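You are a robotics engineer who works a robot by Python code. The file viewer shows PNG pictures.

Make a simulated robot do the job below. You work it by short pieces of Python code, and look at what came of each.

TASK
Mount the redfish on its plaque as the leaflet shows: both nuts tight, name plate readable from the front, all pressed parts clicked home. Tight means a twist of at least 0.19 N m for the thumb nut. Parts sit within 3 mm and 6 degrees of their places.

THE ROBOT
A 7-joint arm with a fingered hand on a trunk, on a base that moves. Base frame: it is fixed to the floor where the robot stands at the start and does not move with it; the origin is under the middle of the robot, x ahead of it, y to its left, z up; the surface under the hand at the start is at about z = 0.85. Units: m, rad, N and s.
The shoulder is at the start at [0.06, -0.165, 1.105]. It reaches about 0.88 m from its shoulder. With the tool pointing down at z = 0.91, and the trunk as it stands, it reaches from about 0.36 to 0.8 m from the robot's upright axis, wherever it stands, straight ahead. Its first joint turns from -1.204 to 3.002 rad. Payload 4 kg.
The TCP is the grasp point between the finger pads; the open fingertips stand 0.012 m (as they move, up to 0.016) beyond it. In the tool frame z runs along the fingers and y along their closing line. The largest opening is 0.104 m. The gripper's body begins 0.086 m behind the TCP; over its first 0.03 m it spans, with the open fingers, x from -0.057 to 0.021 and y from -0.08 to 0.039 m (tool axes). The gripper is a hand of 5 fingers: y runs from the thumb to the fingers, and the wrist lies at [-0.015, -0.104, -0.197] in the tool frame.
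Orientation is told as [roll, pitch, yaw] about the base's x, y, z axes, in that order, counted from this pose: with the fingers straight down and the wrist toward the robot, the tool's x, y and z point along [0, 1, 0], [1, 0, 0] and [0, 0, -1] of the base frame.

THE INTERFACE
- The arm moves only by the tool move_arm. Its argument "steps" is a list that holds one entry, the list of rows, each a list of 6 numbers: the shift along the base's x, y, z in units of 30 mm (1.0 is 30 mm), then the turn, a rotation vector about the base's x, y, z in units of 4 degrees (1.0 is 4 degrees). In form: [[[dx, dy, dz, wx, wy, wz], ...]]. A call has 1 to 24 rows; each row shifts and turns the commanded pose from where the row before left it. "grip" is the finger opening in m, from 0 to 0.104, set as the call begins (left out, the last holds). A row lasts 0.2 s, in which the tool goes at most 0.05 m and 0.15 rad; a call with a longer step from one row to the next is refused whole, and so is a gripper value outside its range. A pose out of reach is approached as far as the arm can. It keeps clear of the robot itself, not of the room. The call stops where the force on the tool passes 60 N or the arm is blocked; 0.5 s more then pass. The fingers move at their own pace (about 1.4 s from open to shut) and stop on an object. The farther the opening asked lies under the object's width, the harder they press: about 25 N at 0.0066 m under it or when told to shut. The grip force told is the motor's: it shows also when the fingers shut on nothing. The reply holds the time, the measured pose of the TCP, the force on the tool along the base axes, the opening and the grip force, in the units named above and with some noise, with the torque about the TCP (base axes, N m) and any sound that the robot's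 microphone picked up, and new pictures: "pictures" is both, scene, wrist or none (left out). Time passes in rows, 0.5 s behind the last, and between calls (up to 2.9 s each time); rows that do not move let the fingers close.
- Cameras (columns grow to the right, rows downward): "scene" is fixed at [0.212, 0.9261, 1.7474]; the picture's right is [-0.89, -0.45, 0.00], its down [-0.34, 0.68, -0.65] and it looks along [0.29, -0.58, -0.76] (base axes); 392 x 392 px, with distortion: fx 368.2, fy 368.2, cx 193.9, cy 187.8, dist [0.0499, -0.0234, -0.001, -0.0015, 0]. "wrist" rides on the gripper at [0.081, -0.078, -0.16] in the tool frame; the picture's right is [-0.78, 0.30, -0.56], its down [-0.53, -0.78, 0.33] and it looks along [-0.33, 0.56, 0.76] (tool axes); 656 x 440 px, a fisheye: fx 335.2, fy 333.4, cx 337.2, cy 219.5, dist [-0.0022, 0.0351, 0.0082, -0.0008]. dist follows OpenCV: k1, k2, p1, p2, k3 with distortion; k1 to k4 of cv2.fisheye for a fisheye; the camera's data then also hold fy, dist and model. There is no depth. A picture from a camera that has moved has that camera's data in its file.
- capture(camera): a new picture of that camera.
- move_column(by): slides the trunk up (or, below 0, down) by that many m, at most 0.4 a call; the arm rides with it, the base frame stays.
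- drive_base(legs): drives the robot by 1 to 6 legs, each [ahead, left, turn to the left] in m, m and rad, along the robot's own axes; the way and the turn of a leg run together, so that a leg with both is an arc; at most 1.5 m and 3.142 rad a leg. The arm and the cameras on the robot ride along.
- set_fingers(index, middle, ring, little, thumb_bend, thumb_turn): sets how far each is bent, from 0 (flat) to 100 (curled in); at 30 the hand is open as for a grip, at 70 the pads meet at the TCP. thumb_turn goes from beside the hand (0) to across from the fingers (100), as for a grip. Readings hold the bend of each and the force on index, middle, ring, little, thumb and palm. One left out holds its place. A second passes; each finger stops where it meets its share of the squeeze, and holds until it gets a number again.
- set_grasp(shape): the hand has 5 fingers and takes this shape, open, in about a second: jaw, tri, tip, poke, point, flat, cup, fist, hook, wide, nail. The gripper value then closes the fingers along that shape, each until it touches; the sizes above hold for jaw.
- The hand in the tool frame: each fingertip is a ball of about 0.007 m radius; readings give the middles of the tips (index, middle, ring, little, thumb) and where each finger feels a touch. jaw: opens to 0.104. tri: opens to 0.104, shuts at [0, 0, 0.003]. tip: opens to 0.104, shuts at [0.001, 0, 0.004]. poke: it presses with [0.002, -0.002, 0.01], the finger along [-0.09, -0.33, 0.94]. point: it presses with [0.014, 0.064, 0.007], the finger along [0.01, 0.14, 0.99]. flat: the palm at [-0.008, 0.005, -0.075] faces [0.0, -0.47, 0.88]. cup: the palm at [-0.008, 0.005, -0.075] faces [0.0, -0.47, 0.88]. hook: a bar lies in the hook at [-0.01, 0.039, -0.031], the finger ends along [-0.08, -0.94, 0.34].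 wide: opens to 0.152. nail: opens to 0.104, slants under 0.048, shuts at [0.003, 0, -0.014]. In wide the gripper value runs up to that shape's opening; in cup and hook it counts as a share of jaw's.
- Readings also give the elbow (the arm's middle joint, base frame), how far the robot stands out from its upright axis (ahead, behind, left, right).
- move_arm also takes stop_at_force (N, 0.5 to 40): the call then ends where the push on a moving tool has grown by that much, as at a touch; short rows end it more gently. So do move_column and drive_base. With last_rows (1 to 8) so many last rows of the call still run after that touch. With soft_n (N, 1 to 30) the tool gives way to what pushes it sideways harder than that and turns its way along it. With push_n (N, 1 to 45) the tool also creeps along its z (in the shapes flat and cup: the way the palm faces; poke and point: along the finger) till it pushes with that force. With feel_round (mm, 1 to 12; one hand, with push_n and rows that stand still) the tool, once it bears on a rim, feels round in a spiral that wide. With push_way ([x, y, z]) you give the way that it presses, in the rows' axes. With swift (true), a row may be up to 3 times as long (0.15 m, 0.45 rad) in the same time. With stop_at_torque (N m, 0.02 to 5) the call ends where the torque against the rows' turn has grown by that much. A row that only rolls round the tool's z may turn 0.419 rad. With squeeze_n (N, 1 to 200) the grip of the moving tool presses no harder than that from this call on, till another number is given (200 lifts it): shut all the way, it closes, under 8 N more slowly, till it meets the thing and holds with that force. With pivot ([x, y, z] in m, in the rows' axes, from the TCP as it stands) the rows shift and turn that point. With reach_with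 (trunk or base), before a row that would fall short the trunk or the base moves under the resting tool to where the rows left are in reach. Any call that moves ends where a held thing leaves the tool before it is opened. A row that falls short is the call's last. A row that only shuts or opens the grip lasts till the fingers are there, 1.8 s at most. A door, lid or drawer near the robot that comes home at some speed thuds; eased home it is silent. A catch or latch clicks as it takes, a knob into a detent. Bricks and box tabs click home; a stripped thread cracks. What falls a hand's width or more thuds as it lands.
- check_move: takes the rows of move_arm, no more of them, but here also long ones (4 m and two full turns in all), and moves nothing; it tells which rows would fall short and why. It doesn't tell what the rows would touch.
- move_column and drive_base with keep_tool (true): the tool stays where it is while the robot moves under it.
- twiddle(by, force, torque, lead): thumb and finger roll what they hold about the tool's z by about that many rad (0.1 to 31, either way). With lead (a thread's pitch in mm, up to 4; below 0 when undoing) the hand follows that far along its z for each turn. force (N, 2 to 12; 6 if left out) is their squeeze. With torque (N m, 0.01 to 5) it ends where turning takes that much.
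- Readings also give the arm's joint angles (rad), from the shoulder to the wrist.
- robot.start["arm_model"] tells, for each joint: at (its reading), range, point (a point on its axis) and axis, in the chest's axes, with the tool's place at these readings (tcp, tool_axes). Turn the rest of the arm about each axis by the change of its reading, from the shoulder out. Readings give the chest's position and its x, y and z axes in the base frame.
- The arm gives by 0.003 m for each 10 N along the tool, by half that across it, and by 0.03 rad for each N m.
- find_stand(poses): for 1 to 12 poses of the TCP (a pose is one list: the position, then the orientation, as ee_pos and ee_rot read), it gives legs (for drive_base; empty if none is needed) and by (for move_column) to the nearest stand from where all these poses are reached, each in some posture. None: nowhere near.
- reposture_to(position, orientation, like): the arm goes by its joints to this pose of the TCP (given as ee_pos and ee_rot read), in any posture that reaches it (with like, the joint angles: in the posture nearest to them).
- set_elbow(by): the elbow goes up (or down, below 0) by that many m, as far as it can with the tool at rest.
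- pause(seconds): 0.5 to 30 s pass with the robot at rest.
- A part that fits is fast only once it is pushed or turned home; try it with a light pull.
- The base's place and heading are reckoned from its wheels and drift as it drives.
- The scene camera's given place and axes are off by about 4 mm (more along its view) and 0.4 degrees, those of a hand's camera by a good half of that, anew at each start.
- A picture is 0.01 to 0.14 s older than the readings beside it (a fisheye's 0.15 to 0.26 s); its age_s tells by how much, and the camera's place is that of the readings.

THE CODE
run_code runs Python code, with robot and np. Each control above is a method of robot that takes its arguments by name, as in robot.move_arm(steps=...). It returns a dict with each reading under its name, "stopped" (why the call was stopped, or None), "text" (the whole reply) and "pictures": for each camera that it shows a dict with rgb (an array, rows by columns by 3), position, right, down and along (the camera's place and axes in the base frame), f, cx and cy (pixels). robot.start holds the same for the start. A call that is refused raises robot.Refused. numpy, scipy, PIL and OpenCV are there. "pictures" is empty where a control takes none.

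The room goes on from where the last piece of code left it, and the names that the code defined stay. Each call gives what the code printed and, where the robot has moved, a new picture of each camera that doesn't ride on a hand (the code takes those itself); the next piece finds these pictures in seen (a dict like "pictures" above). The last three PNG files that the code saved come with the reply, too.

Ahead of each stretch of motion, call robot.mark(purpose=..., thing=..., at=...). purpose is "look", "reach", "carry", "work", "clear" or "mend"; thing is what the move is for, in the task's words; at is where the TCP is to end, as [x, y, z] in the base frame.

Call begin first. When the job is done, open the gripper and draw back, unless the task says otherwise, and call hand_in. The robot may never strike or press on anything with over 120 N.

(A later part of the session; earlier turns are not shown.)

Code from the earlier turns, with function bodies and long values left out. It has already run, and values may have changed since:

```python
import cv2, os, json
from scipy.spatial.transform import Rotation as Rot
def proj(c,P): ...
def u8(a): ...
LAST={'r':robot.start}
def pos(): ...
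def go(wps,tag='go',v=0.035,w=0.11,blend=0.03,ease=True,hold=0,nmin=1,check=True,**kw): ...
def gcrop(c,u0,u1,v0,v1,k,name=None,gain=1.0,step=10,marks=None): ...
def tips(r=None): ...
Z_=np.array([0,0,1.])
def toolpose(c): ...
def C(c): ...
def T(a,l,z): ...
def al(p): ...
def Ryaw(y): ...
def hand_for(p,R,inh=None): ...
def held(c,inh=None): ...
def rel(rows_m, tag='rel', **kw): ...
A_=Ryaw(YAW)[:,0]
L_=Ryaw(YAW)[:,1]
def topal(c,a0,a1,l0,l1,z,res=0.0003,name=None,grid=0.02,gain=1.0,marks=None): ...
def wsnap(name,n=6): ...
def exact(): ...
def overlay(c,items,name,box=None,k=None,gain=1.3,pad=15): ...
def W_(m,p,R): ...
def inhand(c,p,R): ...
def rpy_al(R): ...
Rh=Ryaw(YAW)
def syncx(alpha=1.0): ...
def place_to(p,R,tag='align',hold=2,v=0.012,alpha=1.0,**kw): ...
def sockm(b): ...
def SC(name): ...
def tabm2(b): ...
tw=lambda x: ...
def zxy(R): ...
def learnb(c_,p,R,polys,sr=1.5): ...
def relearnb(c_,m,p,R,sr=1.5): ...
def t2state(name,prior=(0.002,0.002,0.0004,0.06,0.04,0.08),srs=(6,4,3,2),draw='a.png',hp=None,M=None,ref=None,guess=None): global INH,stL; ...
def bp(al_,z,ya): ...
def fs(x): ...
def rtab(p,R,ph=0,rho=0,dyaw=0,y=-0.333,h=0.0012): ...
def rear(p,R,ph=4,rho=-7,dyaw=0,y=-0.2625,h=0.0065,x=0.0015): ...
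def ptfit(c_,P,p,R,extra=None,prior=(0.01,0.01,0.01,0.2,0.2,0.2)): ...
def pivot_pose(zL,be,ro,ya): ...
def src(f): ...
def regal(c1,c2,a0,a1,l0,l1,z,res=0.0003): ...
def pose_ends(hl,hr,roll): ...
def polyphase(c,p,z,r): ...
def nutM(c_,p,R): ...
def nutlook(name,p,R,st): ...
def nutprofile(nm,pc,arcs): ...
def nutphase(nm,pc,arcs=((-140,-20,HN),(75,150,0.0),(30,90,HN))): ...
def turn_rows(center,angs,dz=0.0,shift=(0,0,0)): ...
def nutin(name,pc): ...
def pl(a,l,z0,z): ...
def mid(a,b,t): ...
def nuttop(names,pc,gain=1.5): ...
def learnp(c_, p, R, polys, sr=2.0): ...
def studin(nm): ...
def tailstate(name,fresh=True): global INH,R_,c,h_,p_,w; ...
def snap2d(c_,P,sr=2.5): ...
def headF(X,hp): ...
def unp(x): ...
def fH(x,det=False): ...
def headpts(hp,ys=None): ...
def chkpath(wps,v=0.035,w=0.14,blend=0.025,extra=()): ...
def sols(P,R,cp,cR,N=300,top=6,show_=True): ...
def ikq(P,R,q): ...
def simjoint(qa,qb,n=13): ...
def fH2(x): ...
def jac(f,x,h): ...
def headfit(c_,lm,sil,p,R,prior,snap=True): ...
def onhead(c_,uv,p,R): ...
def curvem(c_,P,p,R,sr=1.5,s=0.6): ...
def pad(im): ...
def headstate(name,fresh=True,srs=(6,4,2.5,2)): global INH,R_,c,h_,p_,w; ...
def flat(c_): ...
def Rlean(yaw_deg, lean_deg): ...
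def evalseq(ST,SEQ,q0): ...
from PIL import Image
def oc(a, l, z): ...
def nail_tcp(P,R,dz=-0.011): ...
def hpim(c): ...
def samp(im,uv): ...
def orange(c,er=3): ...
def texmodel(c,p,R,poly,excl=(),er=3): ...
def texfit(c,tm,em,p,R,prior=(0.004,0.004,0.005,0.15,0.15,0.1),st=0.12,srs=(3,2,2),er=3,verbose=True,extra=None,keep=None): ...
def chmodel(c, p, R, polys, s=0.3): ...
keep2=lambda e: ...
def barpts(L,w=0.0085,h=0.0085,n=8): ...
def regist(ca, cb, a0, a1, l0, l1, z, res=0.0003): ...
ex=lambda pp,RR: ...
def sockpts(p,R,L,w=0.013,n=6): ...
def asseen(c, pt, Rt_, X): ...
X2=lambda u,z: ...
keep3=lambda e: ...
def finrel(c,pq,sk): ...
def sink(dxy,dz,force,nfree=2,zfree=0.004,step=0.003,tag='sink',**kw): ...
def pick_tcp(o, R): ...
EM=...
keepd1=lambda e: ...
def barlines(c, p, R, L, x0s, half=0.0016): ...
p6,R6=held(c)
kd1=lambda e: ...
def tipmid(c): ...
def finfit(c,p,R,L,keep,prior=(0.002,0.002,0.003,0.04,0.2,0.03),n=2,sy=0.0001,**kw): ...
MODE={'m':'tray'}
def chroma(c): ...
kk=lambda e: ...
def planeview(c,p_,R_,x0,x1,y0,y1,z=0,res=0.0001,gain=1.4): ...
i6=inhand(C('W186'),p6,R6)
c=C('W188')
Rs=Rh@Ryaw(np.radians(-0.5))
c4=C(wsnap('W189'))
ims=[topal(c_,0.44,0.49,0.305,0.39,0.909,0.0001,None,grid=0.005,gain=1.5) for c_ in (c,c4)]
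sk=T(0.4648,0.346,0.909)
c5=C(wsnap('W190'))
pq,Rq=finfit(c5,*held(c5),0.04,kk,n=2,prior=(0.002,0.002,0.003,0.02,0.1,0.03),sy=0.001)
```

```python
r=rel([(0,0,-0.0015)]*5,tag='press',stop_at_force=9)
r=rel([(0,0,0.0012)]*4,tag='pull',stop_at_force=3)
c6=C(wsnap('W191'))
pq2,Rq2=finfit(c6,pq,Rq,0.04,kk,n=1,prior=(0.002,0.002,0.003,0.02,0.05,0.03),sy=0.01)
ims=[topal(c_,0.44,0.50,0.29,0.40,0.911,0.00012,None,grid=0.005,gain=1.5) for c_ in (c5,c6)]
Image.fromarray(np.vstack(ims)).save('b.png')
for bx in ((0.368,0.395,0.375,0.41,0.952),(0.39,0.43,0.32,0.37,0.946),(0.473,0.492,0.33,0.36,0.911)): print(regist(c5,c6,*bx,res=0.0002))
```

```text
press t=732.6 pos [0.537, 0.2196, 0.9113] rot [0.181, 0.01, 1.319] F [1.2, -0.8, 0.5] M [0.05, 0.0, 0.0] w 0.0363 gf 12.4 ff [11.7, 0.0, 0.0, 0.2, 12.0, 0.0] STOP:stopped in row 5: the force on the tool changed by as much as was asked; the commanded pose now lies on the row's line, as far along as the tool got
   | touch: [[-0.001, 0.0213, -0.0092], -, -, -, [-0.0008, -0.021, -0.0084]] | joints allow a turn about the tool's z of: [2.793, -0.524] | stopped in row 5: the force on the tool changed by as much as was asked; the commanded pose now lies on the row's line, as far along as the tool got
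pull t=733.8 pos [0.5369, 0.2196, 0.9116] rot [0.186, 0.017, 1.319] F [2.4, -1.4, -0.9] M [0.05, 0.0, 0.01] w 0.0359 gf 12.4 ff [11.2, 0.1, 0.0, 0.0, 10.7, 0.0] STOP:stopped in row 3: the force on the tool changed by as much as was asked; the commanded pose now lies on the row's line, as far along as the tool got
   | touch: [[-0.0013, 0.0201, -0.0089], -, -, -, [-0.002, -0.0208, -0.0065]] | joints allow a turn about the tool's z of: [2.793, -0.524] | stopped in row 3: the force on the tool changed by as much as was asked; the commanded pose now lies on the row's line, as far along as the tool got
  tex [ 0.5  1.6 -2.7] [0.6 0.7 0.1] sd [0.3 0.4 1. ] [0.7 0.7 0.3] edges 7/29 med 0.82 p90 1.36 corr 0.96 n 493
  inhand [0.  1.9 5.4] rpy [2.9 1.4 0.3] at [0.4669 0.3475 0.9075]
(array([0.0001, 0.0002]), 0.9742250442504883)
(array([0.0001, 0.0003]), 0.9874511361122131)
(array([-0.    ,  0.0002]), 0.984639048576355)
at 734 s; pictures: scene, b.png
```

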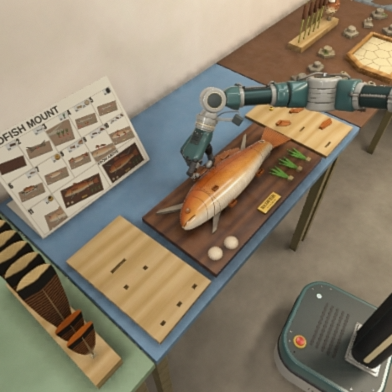

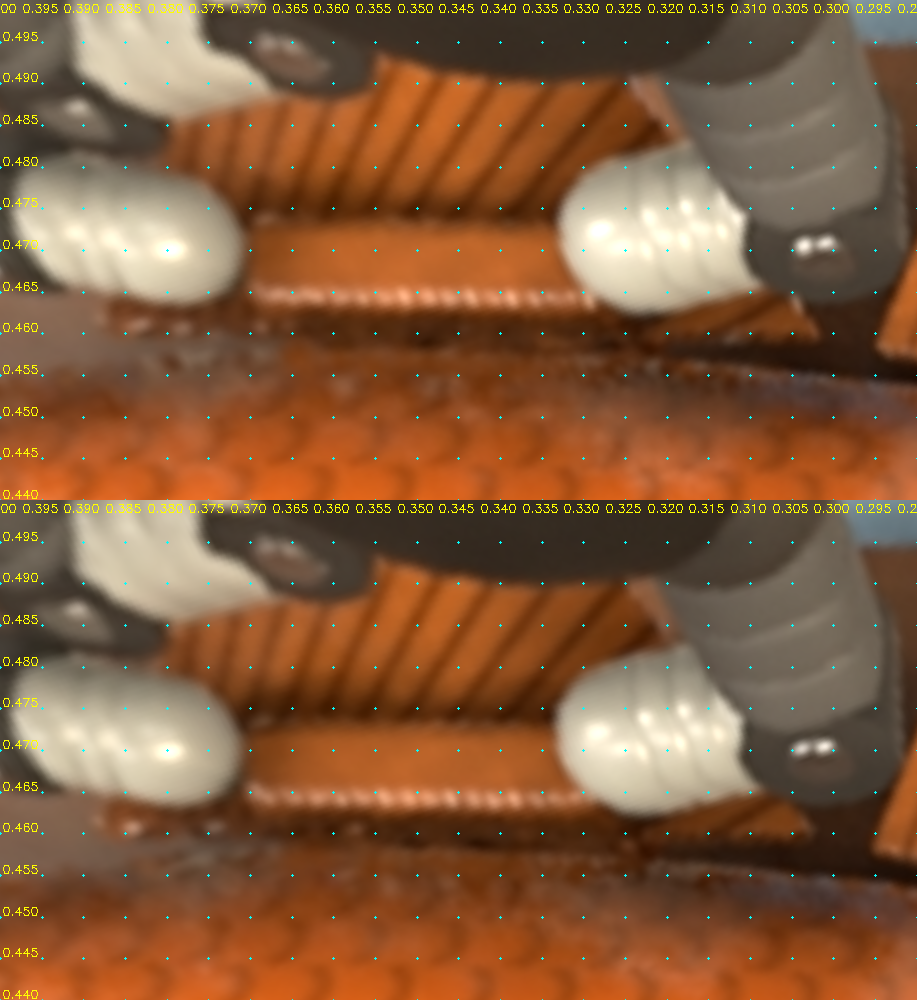

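```python
p=pos()
robot.mark(purpose='clear',thing='triangular dorsal fin',at=[float(x) for x in p+[0,0,0.04]])
r=rel([(0,0,0)]*2,tag='open',grip=0.048)
im=[topal(C(n),0.285,0.33,-0.19,-0.12,0.8765,0.0001,None,grid=0.005,gain=1.2) for n in ('W176','W177','W180','W187')]
Image.fromarray(np.vstack([np.hstack(im[:2]),np.hstack(im[2:])])).save('a.png')
im=[topal(C(n),0.36,0.405,0.36,0.43,0.952,0.0001,None,grid=0.005,gain=1.2) for n in ('W175','W182','W188','W190')]
Image.fromarray(np.vstack([np.hstack(im[:2]),np.hstack(im[2:])])).save('b.png')
```

```text
open t=735.2 pos [0.5362, 0.2202, 0.9128] rot [0.182, 0.02, 1.318] F [-0.3, -0.5, -1.0] M [0.0, -0.03, 0.02] w 0.0478 gf 0.1 ff [0.0, 0.1, 0.0, 0.0, 0.0, 0.0] 
   | mean force: [0.6, -0.5, -0.19] | joints allow a turn about the tool's z of: [2.793, -0.524]
at 735 s; pictures: scene, a.png, b.png
```

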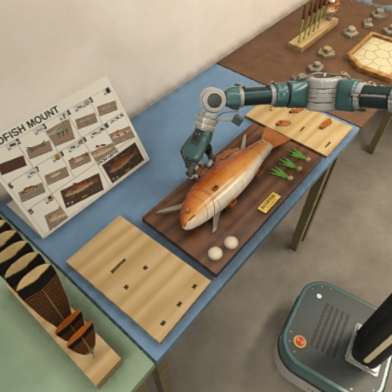

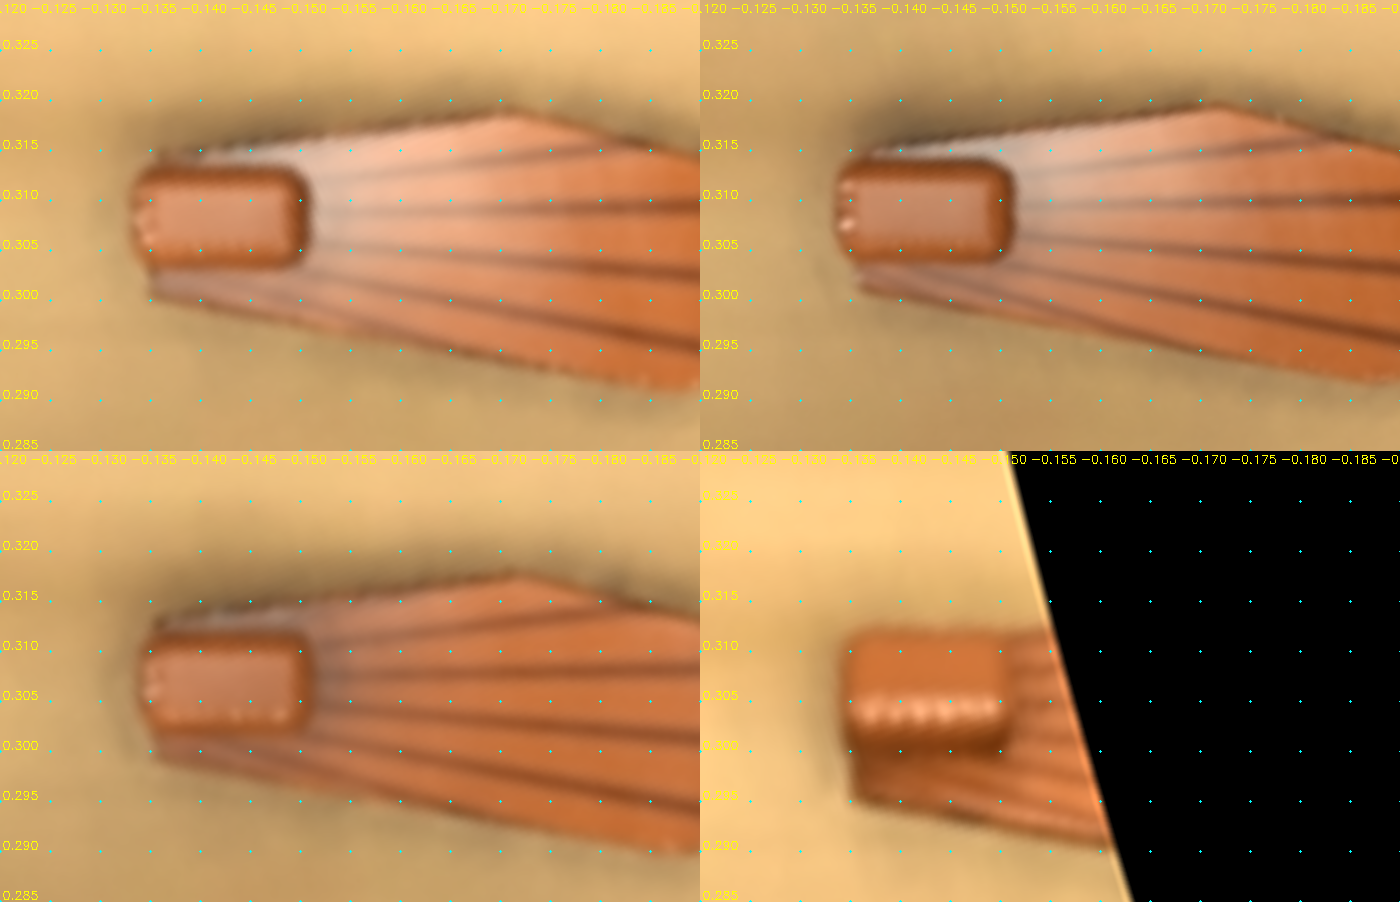

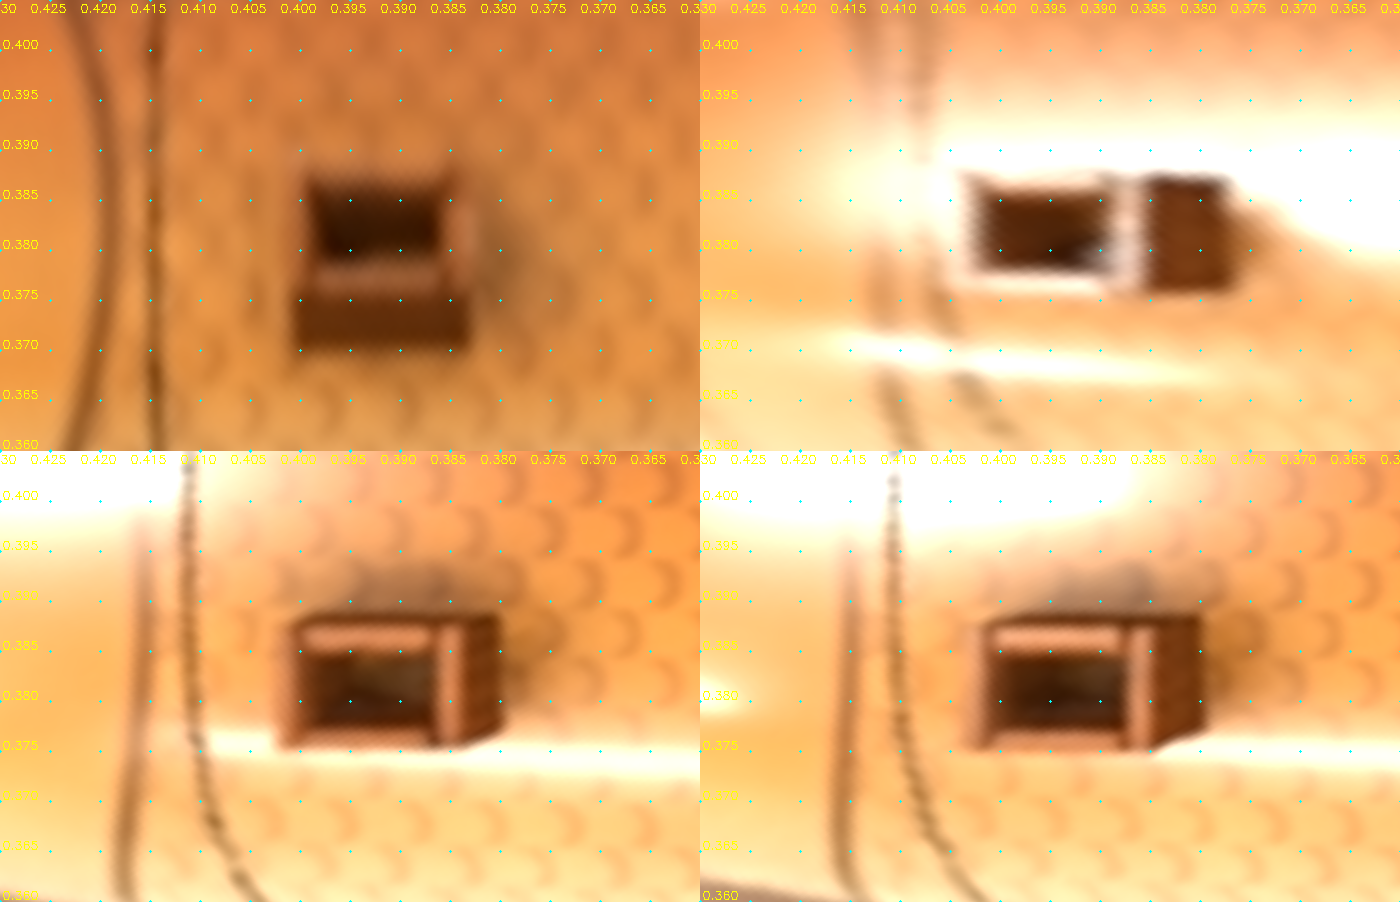

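```python
p=syncx(1.0).copy()
Rd=Rlean(89.5,1); o1=T(0.3075,-0.1423,0.868); tp=pick_tcp(o1,Rd)+0.0008*A_; print(al(tp))
go([(p+T(0.003,0,0.022),None)],tag='rise',v=0.014,ease=False)
robot.mark(purpose='reach',thing='pectoral fin',at=[float(x) for x in tp])
wp=[(p+T(0.004,-0.02,0.055),None),(T(0.44,0.14,0.98),Rlean(89.5,5)),(T(0.33,-0.10,0.955),Rd),(tp+[0,0,0.045],Rd),(tp+[0,0,0.02],Rd)]
print(chkpath(wp,v=0.038))
go(wp,tag='to pec',v=0.038,w=0.1,hold=2,blend=0.02,grip=0.029)
c=C(wsnap('W192'))
gcrop(c,240,420,200,400,5,'a.png',gain=1.3)
topal(c,0.28,0.335,-0.215,-0.11,0.8765,0.0001,'b.png',grid=0.005,gain=1.3,marks=tips()[[0,4]])
print(al(tips())[[0,4]], al(exact()[0]))
```

```text
[ 0.3085 -0.1414  0.8624]
rise t=736.0 pos [0.5394, 0.219, 0.9349] rot [0.182, 0.02, 1.316] F [-0.4, -0.5, -0.3] M [0.01, 0.0, -0.01] w 0.0478 gf 0.2 ff [0.0, 0.0, 0.0, 0.0, 0.0, 0.0] 
   | joints allow a turn about the tool's z of: [2.793, -0.524]
   err [ 0.3 -0.3 -1. ] [-0.13 -0.16 -0.13]
(17, 'every row is in reach')
to pec t=739.9 pos [0.2615, -0.2148, 0.8775] rot [0.013, 0.001, 1.311] F [0.1, -0.6, 0.0] M [-0.03, -0.04, -0.03] w 0.0291 gf 0.1 ff [0.1, 0.0, 0.0, 0.0, 0.0, 0.0] 
   | mean force: [-0.05, 0.0, -0.35] | joints allow a turn about the tool's z of: [0.873, -2.094]
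   err [-2.3 -1.3 -4.9] [-0.11 -0.23 -0.02]
[[ 0.3055 -0.1207  0.8911]
 [ 0.3052 -0.1656  0.8923]] [ 0.3066 -0.1436  0.8778]
at 740 s; pictures: scene, a.png, b.png
```

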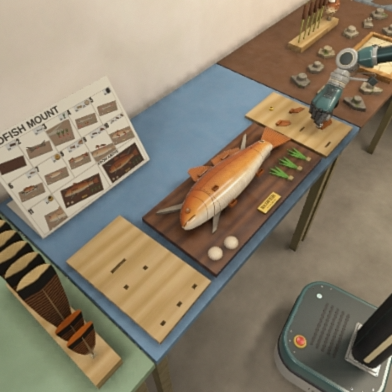

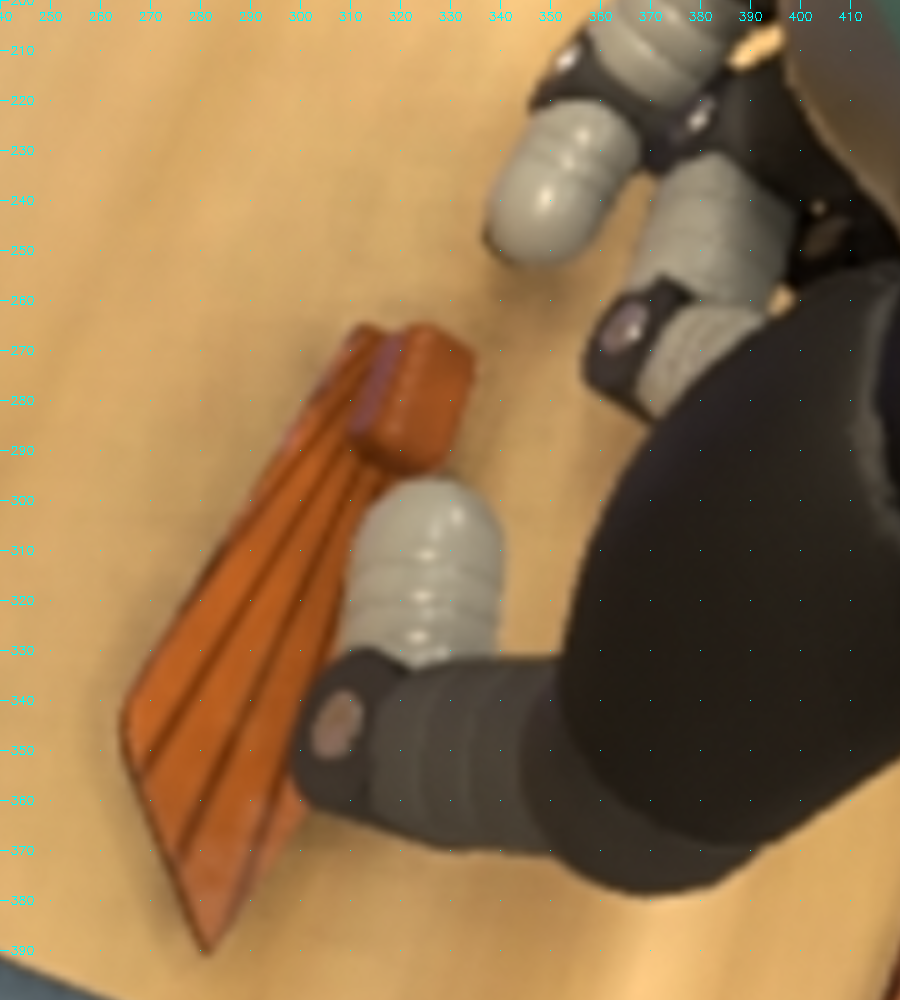

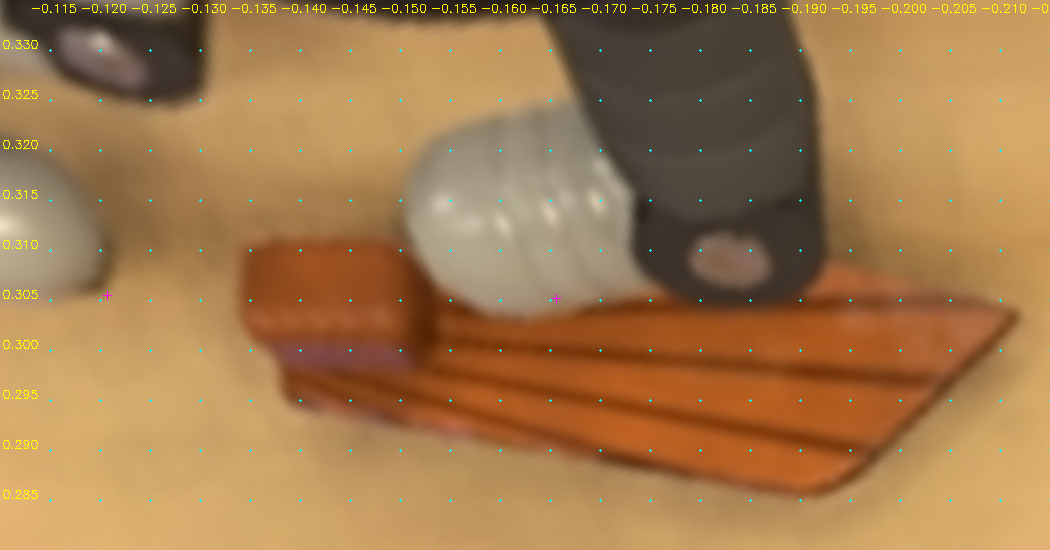

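```python
MODE['m']='tray'
c=C('W192'); o1=T(0.3067,-0.1424,0.868); Ro=Rh@Ryaw(np.radians(-0.3))
EM=chmodel(c,o1,Ro,[([(309,268),(266,338)],-0.001,14),([(265,350),(280,387)],0,7),([(283,389),(298,365)],0,5),([(334.7,273),(329.5,289)],0.0075,4)])
TM=texmodel(c,o1,Ro,[(311,264),(263,342),(281,391),(305,360),(320,294)],[[(316,262),(336,268),(328,298),(307,290)]],er=2)
overlay(c,[W_(EM,o1,Ro),W_(TM,o1,Ro)[::5],barpts(0.017,w=0.01,n=4)@Ro.T+o1],'b.png')
r=sink((0.0005,0.0017),0.02,2,step=0.0035)
if r['stopped']:
    r=rel([[0]*6],tag='pinch',grip=0,squeeze_n=11,push_n=1.5)
c=C(wsnap('W193'))
kp=lambda e:~((e[:,0]>303)&(e[:,1]>283)&(e[:,1]<360)&(e[:,0]>303+(335-e[:,1])*0.22))&~((e[:,0]>325)&(e[:,1]<268))
pq,Rq=texfit(c,TM,EM,o1,Ro,prior=(0.003,0.003,0.0003,0.03,0.03,0.03),srs=(4,3,2),er=2,keep=kp); INH=inhand(c,pq,Rq); print((INH[0]*1e3).round(1),rpy_al(Rq),al(pq))
overlay(c,[W_(EM,pq,Rq),barpts(0.017,w=0.01,n=4)@Rq.T+pq],'a.png',box=(255,380,220,400)); print(LAST['r']['fingertips'][0::4])
```

```text
sink t=742.1 pos [0.2651, -0.2127, 0.8607] rot [0.013, 0.001, 1.311] F [0.0, -0.8, 0.2] M [-0.01, -0.01, 0.0] w 0.0291 gf 0.2 ff [0.0, 0.0, 0.0, 0.0, 0.3, 0.0] STOP:stopped in row 7: the force on the tool changed by as much as was asked; the commanded pose now lies on the row's line, as far along as the tool got
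   | joints allow a turn about the tool's z of: [0.873, -2.094] | stopped in row 7: the force on the tool changed by as much as was asked; the commanded pose now lies on the row's line, as far along as the tool got
pinch t=744.3 pos [0.2652, -0.2126, 0.861] rot [0.013, 0.001, 1.31] F [0.4, -1.6, 2.8] M [0.03, -0.05, -0.01] w 0.0124 gf 10.7 ff [10.6, 0.1, 0.0, 0.0, 12.1, 0.0] 
   | touch: [[0.0023, 0.0084, -0.0104], -, -, -, [0.0014, -0.0097, -0.012]] | joints allow a turn about the tool's z of: [0.873, -2.094]
  tex [ 0.6  0.9 -0. ] [-0.   0.5  0.6] sd [0.1 0.1 0.3] [0.5 0.6 0.3] edges 29/30 med 0.12 p90 0.54 corr 0.92 n 1869
[ 5.  -1.7 -5.3] [-0.   0.5  0.3] [ 0.3073 -0.1415  0.868 ]
[[0.0041, 0.0134, -0.0132], [0.0029, -0.0147, -0.0151]]
at 744 s; pictures: scene, b.png, a.png
```

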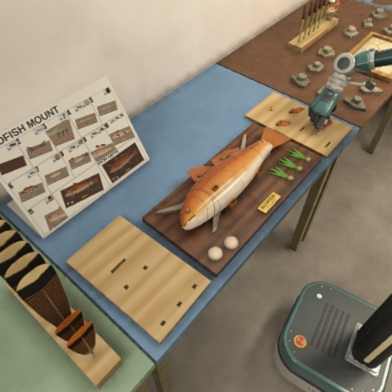

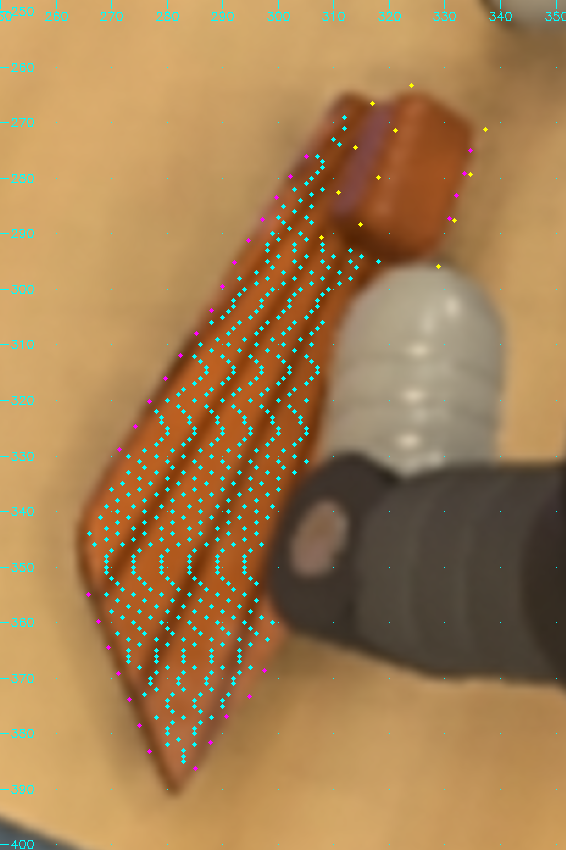

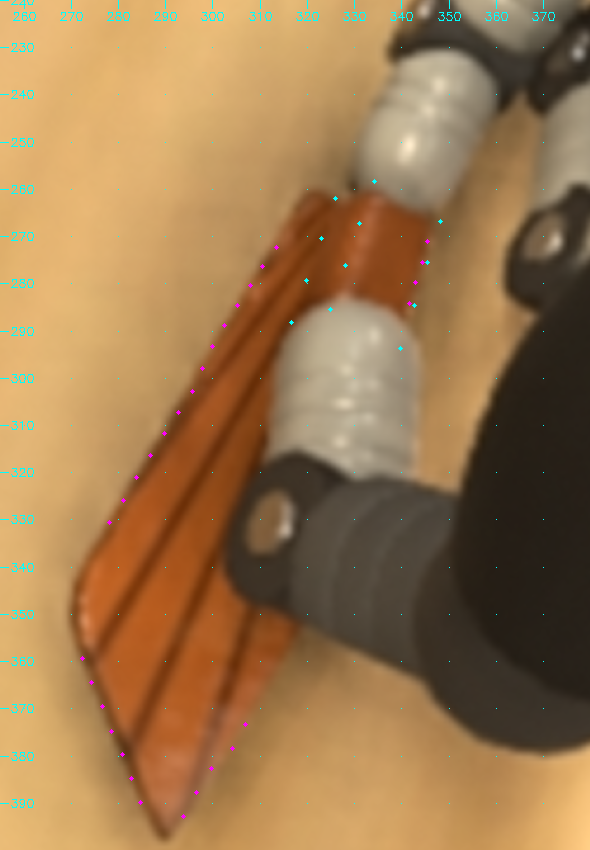

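```python
robot.mark(purpose='carry',thing='pectoral fin',at=[float(x) for x in T(0.381,0.392,0.955)])
c=C('W193'); YREF=INH[0][1]-tipmid(c)[1]; i6=INH
HLX=np.mean([h[1] for h in barlines(c,pq,Rq,0.010,-0.004)]); print(HLX)
syncx(0.5)
r=rel([(0,0,0.003),(0,0,0.006),(0,0,0.008),(0,0,0.012)]+[tuple(0.002*A_+0.002*L_+0.02*Z_),tuple(0.004*A_+0.006*L_+0.024*Z_),tuple(0.004*A_+0.008*L_+0.016*Z_),(0,0,0)],tag='lift')
c=C(wsnap('W194'))
ims=[planeview(C(n),*held(C(n),i6),-0.025,0.018,-0.078,0.022) for n in ('W193','W194')]
Image.fromarray(np.vstack(ims)).save('a.png')
topal(c,0.28,0.33,-0.18,-0.11,0.864,0.0001,'b.png',grid=0.005,gain=1.2)
print(LAST['r']['fingertips'][0::4])
```

```text
-0.003749999999999995
lift t=746.4 pos [0.2802, -0.1989, 0.9488] rot [0.013, 0.001, 1.311] F [-0.2, -0.5, -0.4] M [0.02, 0.0, -0.02] w 0.012 gf 11.0 ff [10.4, 0.0, 0.1, 0.0, 10.8, 0.1] 
   | touch: [[0.0024, 0.0076, -0.0103], -, -, -, [0.0015, -0.0099, -0.0112]] | joints allow a turn about the tool's z of: [0.873, -2.094]
[[0.0041, 0.0134, -0.0132], [0.0029, -0.0147, -0.0151]]
at 746 s; pictures: scene, a.png, b.png
```

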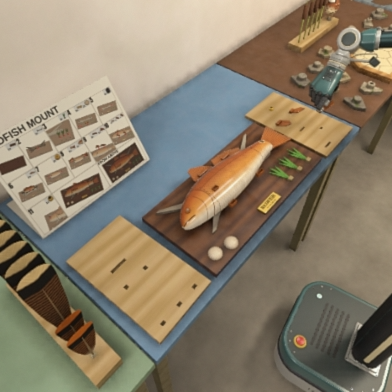

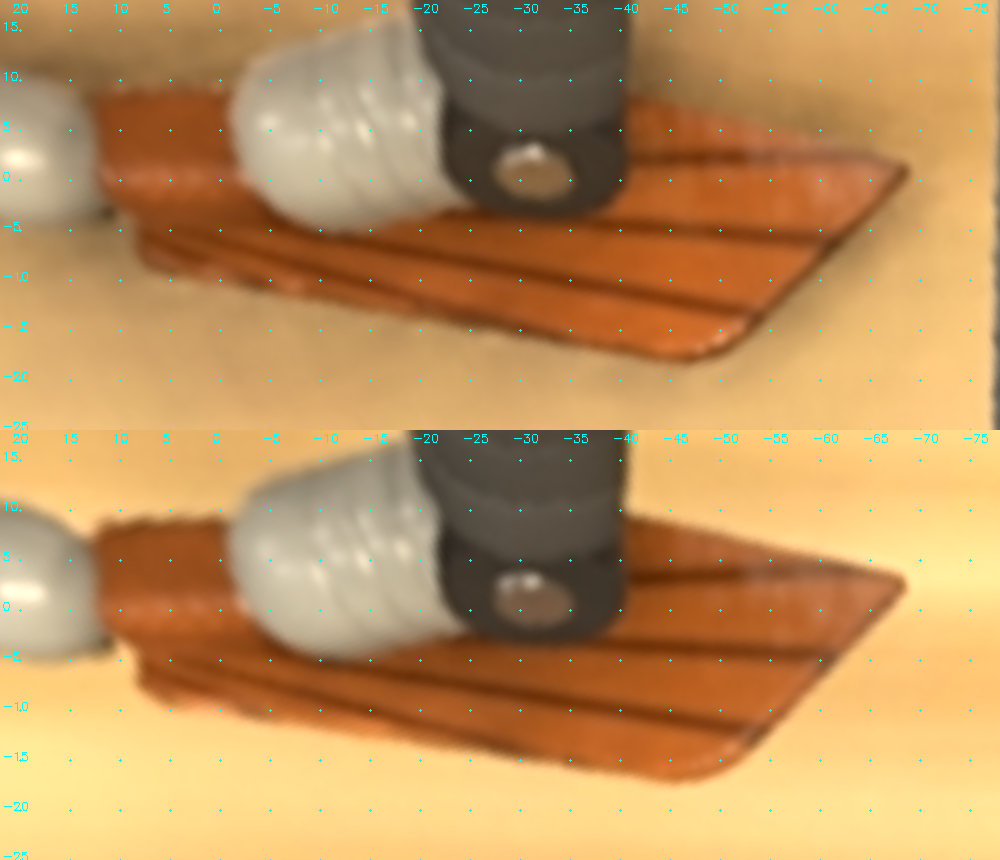

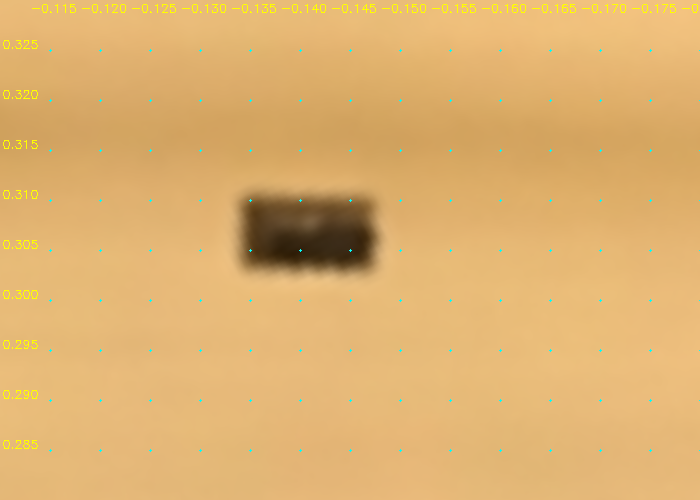

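```python
c=C('W194')
tp_,tR_=toolpose(c)
pq,Rq=texfit(c,TM,EM,*held(c),prior=(0.001,0.0004,0.001,0.03,0.05,0.04),srs=(4,3,2),er=2,keep=kp); INH=inhand(c,pq,Rq); print((INH[0]*1e3).round(1),rpy_al(Rq),al(pq))
sk=T(0.381,0.392,0.954); Rs=Rh@Ryaw(np.radians(-0.5))
pt,Rt_=hand_for(sk+T(0.011,0,0.003+0.030),Rs); print(al(pt),Rot.from_matrix(Rt_@Rlean(90,0).T).as_rotvec()@Rh*57.3)
syncx(0.5)
wp=[(T(0.345,-0.03,0.99),None),(T(0.39,0.33,1.0),Rt_),(pt,Rt_)]
print(chkpath(wp,v=0.035))
go(wp,tag='carry pec',v=0.035,w=0.08,hold=2,blend=0.03)
c=C(wsnap('W195'))
overlay(c,[W_(EM,*held(c)),sockpts(sk,Rs,0.019,n=3)],'a.png',box=(240,390,220,400))
topal(c,0.36,0.405,0.36,0.43,0.954,0.0001,'b.png',grid=0.005,gain=1.2)
```

```text
tex [ 0.3  0.5 -0.5] [ 0.1 -0.8  1.5] sd [0.2 0.1 0.4] [0.5 0.7 0.2] edges 29/30 med 0.16 p90 0.52 corr 0.91 n 1772
[ 4.7 -1.3 -4.8] [ 0.1 -0.2  1.9] [ 0.3182 -0.1246  0.9553]
[0.3967 0.393  0.9821] [-0.0692  1.1153 -3.0798]
(17, 'every row is in reach')
carry pec t=750.6 pos [0.4814, 0.2821, 0.9799] rot [0.021, -0.002, 1.263] F [0.7, 0.0, -0.8] M [0.02, -0.04, 0.0] w 0.0119 gf 10.9 ff [10.4, 0.1, 0.0, 0.0, 10.4, 0.0] 
   | mean force: [-0.1, 0.15, 0.11] | touch: [[0.0012, 0.0077, -0.0103], -, -, -, [0.002, -0.0094, -0.0115]] | joints allow a turn about the tool's z of: [3.142, -1.571]
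   err [-0.4 -0.2 -2.2] [ 0.23  0.02 -0.19]
at 751 s; pictures: scene, a.png, b.png
```

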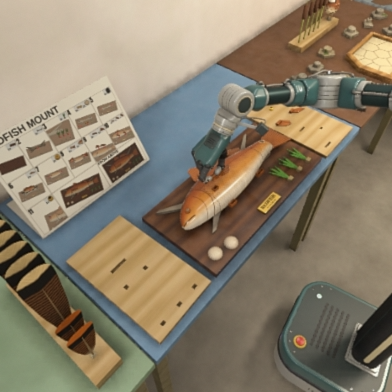

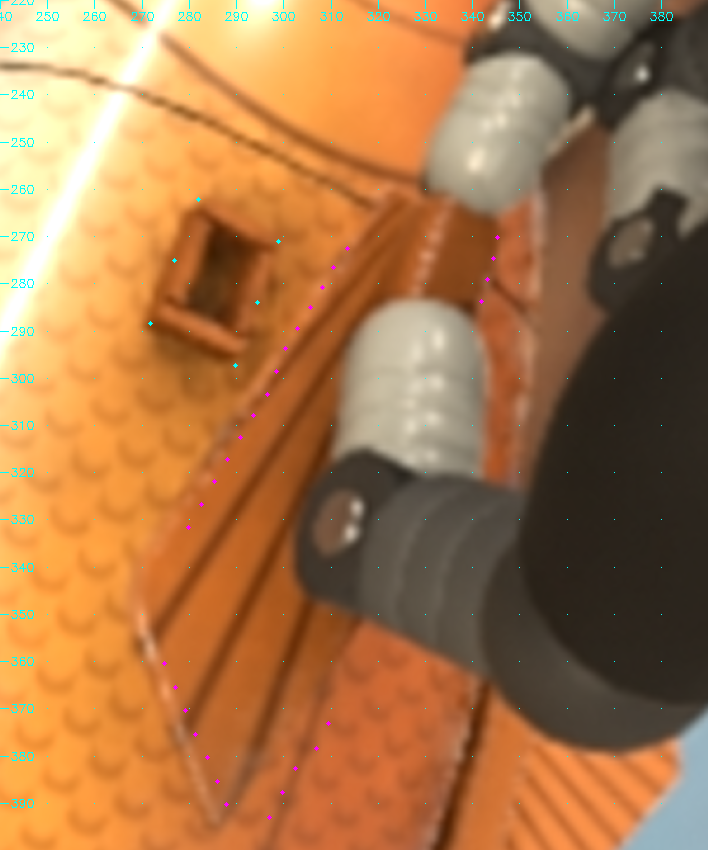

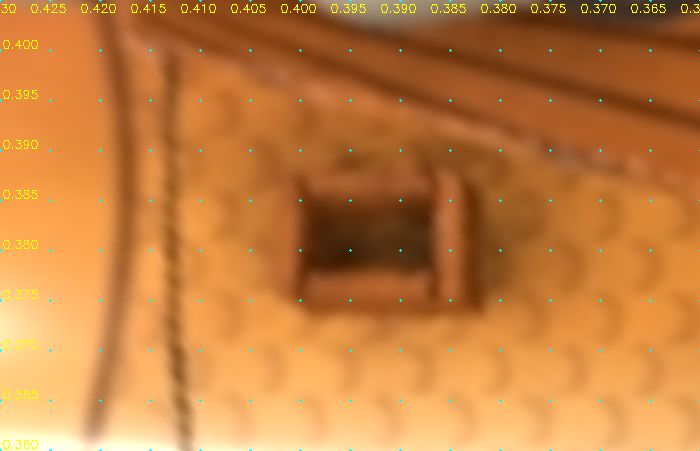

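```python
c=C('W195'); c3=C('W193'); p3,R3=held(c3,i6)
ims=[planeview(C(n),*held(C(n),i6),-0.025,0.018,-0.078,0.022) for n in ('W193','W195')]
Image.fromarray(np.vstack(ims)).save('a.png')
_orange0=orange
def orange(c,er=3):
    if MODE['m']=='body':
        g=c['rgb'].astype(np.float32); m=((g[...,0]>1.3*g[...,1])&(g[...,0]>50)).astype(np.uint8); return cv2.erode(m,cv2.getStructuringElement(cv2.MORPH_ELLIPSE,(2*er+1,2*er+1)))
    return _orange0(c,er)
MODE['m']='body'
TMi=texmodel(c3,p3,R3,[(321,266),(274,345),(290,390),(312,352),(325,275)],[[(325,258),(350,262),(345,350),(298,350),(302,322),(311,295),(318,280)]],er=2)
EM0={k:v[:1] for k,v in EM.items()}; EM0['s']=EM0['s']*100
def pecfit(c,p,R,prior=(0.001,0.001,0.001,0.03,0.05,0.05),sy=0.0002):
    tp_,tR_=toolpose(c); y0=tipmid(c)[1]+YREF
    for it in range(2):
        hl=barlines(c,p,R,0.010,HLX,half=0.0015); uv=np.array([h[2] for h in hl]).mean(0); t=proj(c,p+R@[0,0.005,0.008])-proj(c,p+R@[0,-0.005,0.008]); nr=np.array([-t[1],t[0]])/np.linalg.norm(t)
        ex=lambda pp,RR:[(proj(c,pp+RR@np.array([HLX,0,0.008]))-uv)@nr/0.3,((tR_.T@(pp-tp_))[1]-y0)/sy]
        p,R=texfit(c,TMi,EM0,p,R,prior=prior,extra=ex,verbose=(it==1),srs=(3,2),er=2,st=0.08)
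    print('  inhand',(inhand(c,p,R)[0]*1e3).round(1),'rpy',rpy_al(R),'at',al(p)); return p,R
pq,Rq=pecfit(c,*held(c,i6))
overlay(c,[W_(EM,pq,Rq),W_(TMi,pq,Rq)[::9],barpts(0.017,w=0.01,n=4)@Rq.T+pq],'b.png',box=(255,360,245,400))
```

```text
Traceback (most recent call last):
  File "code342", line 20, in <module>
    pq,Rq=pecfit(c,*held(c,i6))
          ~~~~~~^^^^^^^^^^^^^^^
  File "code342", line 18, in pecfit
    p,R=texfit(c,TMi,EM0,p,R,prior=prior,extra=ex,verbose=(it==1),srs=(3,2),er=2,st=0.08)
        ~~~~~~^^^^^^^^^^^^^^^^^^^^^^^^^^^^^^^^^^^^^^^^^^^^^^^^^^^^^^^^^^^^^^^^^^^^^^^^^^^
  File "code315", line 16, in texfit
    if verbose: print('  tex',(x[:3]*1e3).round(1),np.degrees(x[3:]).round(1),'sd',(sd[:3]*1e3).round(1),np.degrees(sd[3:]).round(1),'edges %d/%d med %.2f p90 %.2f corr %.2f n %d'%(len(d),len(ok),np.median(np.abs(d)),np.percentile(np.abs(d),90),cc,vis.sum()))
                                                                                                                                                                                                                         ~~~~~~~~~~~~~^^^^^^^^^^^^^^
IndexError: index -1 is out of bounds for axis 0 with size 0
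at 751 s; pictures: a.png
```

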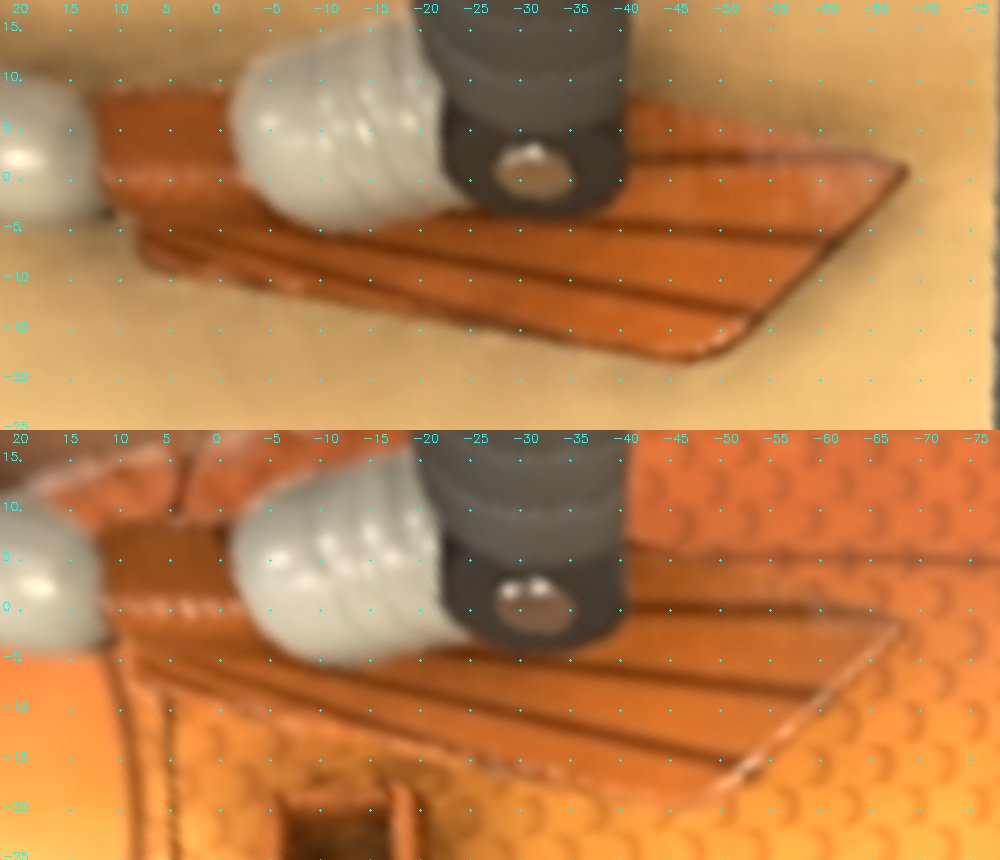

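```python
c=C('W195'); pq,Rq=held(c,i6); Rq=Rq@Ryaw(np.radians(-2.2)); pq=pq+T(0.0001,0.0003,-0.0003); INH=inhand(c,pq,Rq); print(al(pq),rpy_al(Rq))
sk=T(0.3815,0.3931,0.954); Rs=Rh@Ryaw(np.radians(-0.4))
place_to(sk+[0,0,0.003+0.018],Rs,alpha=0.9)
c4=C(wsnap('W196')); pq,Rq=held(c4); print(al(pq),rpy_al(Rq))
ims=[planeview(C(n),*held(C(n)),-0.025,0.018,-0.078,0.022) for n in ('W195','W196')]
Image.fromarray(np.vstack(ims)).save('a.png')
ims=[topal(c_,0.35,0.405,0.35,0.44,0.954,0.0001,None,grid=0.005,gain=1.2) for c_ in (c,c4)]
Image.fromarray(np.vstack(ims)).save('b.png')
for bx in ((0.352,0.376,0.375,0.425,0.946),(0.315,0.34,0.35,0.395,0.909)): print(regist(c,c4,*bx,res=0.0002))
```

```text
[0.3936 0.3913 0.9866] [ 0.   1.  -4.6]
align t=751.6 pos [0.471, 0.2863, 0.9706] rot [0.001, 0.001, 1.331] F [0.2, -0.2, 0.3] M [-0.04, -0.02, 0.0] w 0.0119 gf 10.7 ff [10.3, 0.0, 0.0, 0.1, 10.3, 0.0] 
   | mean force: [-0.04, -0.3, -0.33] | touch: [[0.0017, 0.0078, -0.0103], -, -, -, [0.0017, -0.0102, -0.0115]] | joints allow a turn about the tool's z of: [3.316, -1.571]
   err [-1.2 -0.1  0.6] [-0.12 -0.26 -0.09]
[0.3836 0.3925 0.9771] [-0.2 -0.  -0.6]
(array([-0.0009, -0.0002]), 0.9127753973007202)
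(array([-0.    , -0.0002]), 0.9174720048904419)
at 752 s; pictures: scene, a.png, b.png
```

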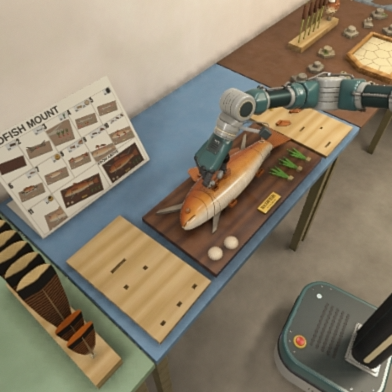

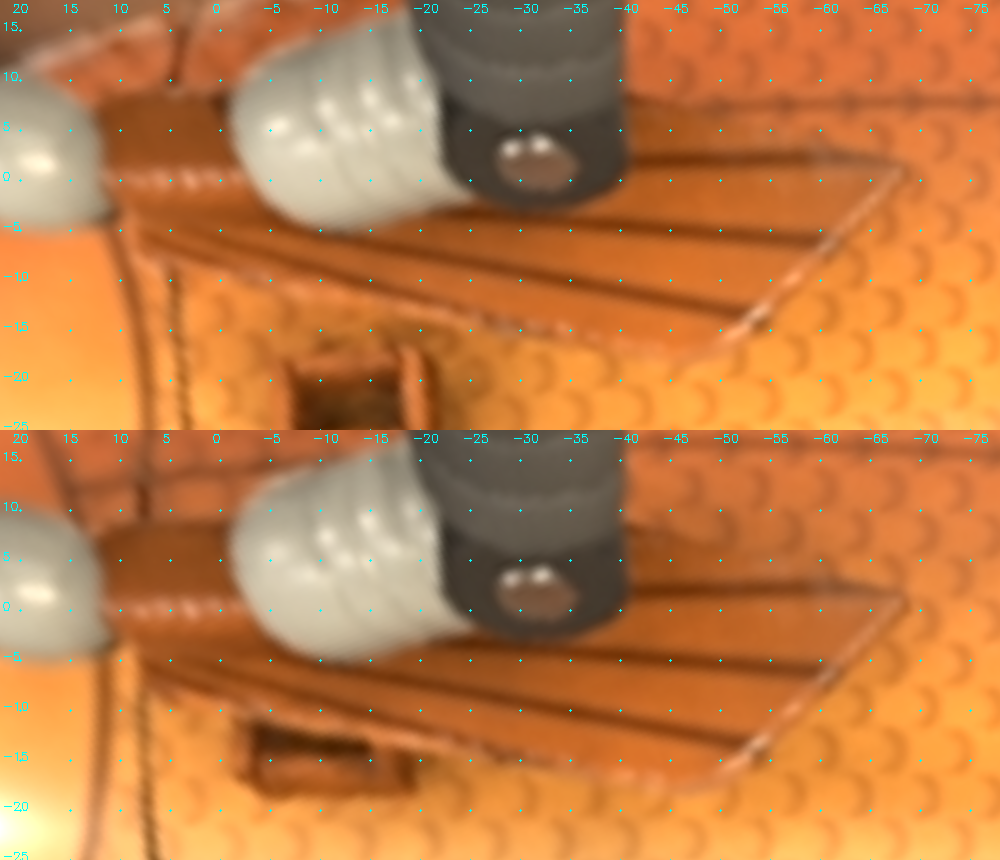

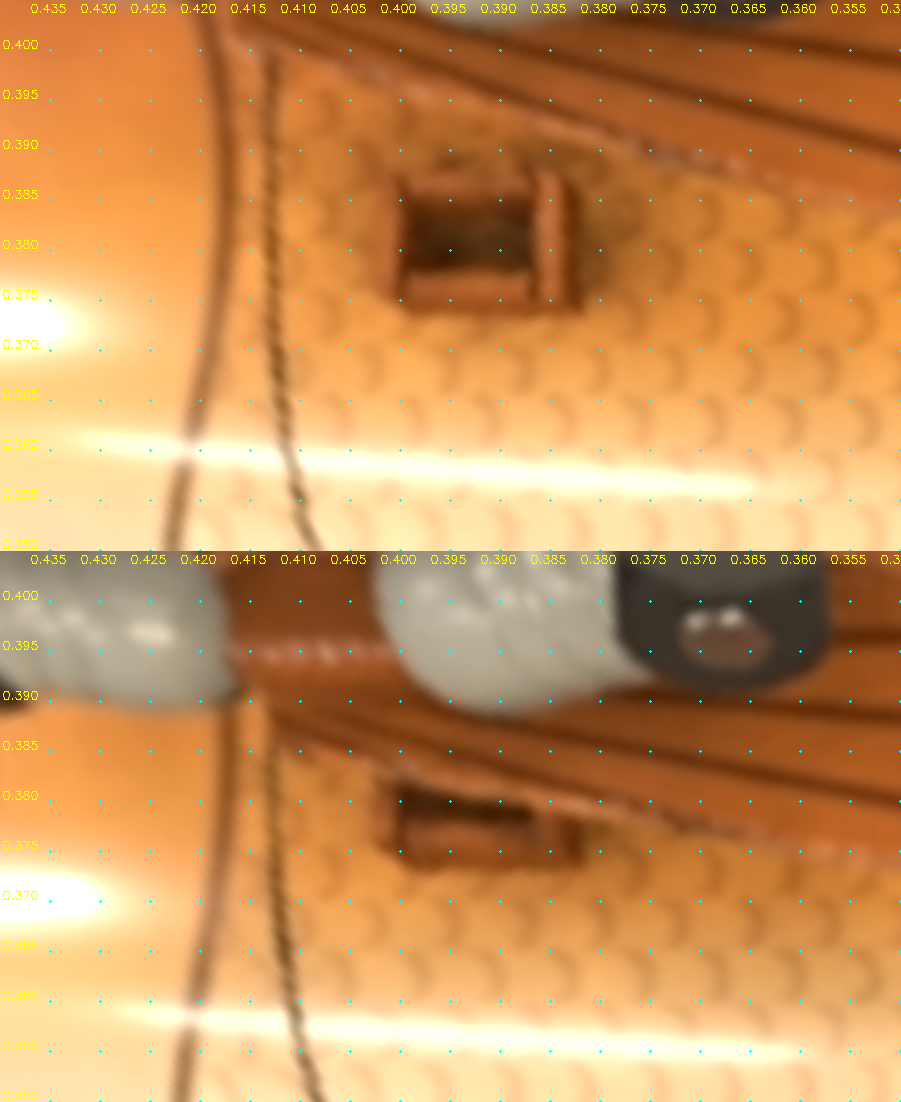

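```python
sk=T(0.381,0.393,0.954)
robot.mark(purpose='work',thing='pectoral fin',at=[float(x) for x in sk])
r=sink((-0.0023,0.0002),0.026,5,nfree=2,zfree=0.004)
c5=C(wsnap('W197')); pq,Rq=held(c5); print(al(pq),rpy_al(Rq))
ims=[planeview(C(n),*held(C(n)),-0.025,0.018,-0.078,0.022) for n in ('W196','W197')]
Image.fromarray(np.vstack(ims)).save('a.png')
for bx in ((0.352,0.376,0.39,0.43,0.946),(0.315,0.34,0.35,0.395,0.909)): print(regist(c4,c5,*bx,res=0.0002))
```

```text
sink t=754.0 pos [0.469, 0.2871, 0.9512] rot [0.004, 0.005, 1.332] F [-0.3, -1.9, -2.4] M [-0.04, 0.01, 0.02] w 0.0114 gf 11.1 ff [9.2, 0.0, 0.1, 0.0, 12.6, 0.0] STOP:stopped in row 9: the force on the tool changed by as much as was asked; the commanded pose now lies on the row's line, as far along as the tool got
   | touch: [[-0.0009, 0.0071, -0.0078], -, -, -, [-0.0011, -0.011, -0.0069]] | joints allow a turn about the tool's z of: [3.316, -1.571] | heard: snap | stopped in row 9: the force on the tool changed by as much as was asked; the commanded pose now lies on the row's line, as far along as the tool got
[0.3809 0.393  0.9581] [-0.2 -0.1 -0.7]
(array([-0.0011, -0.0008]), 0.9413370490074158)
(array([-0.0004, -0.0004]), 0.9285411834716797)
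at 754 s; pictures: scene, a.png
```

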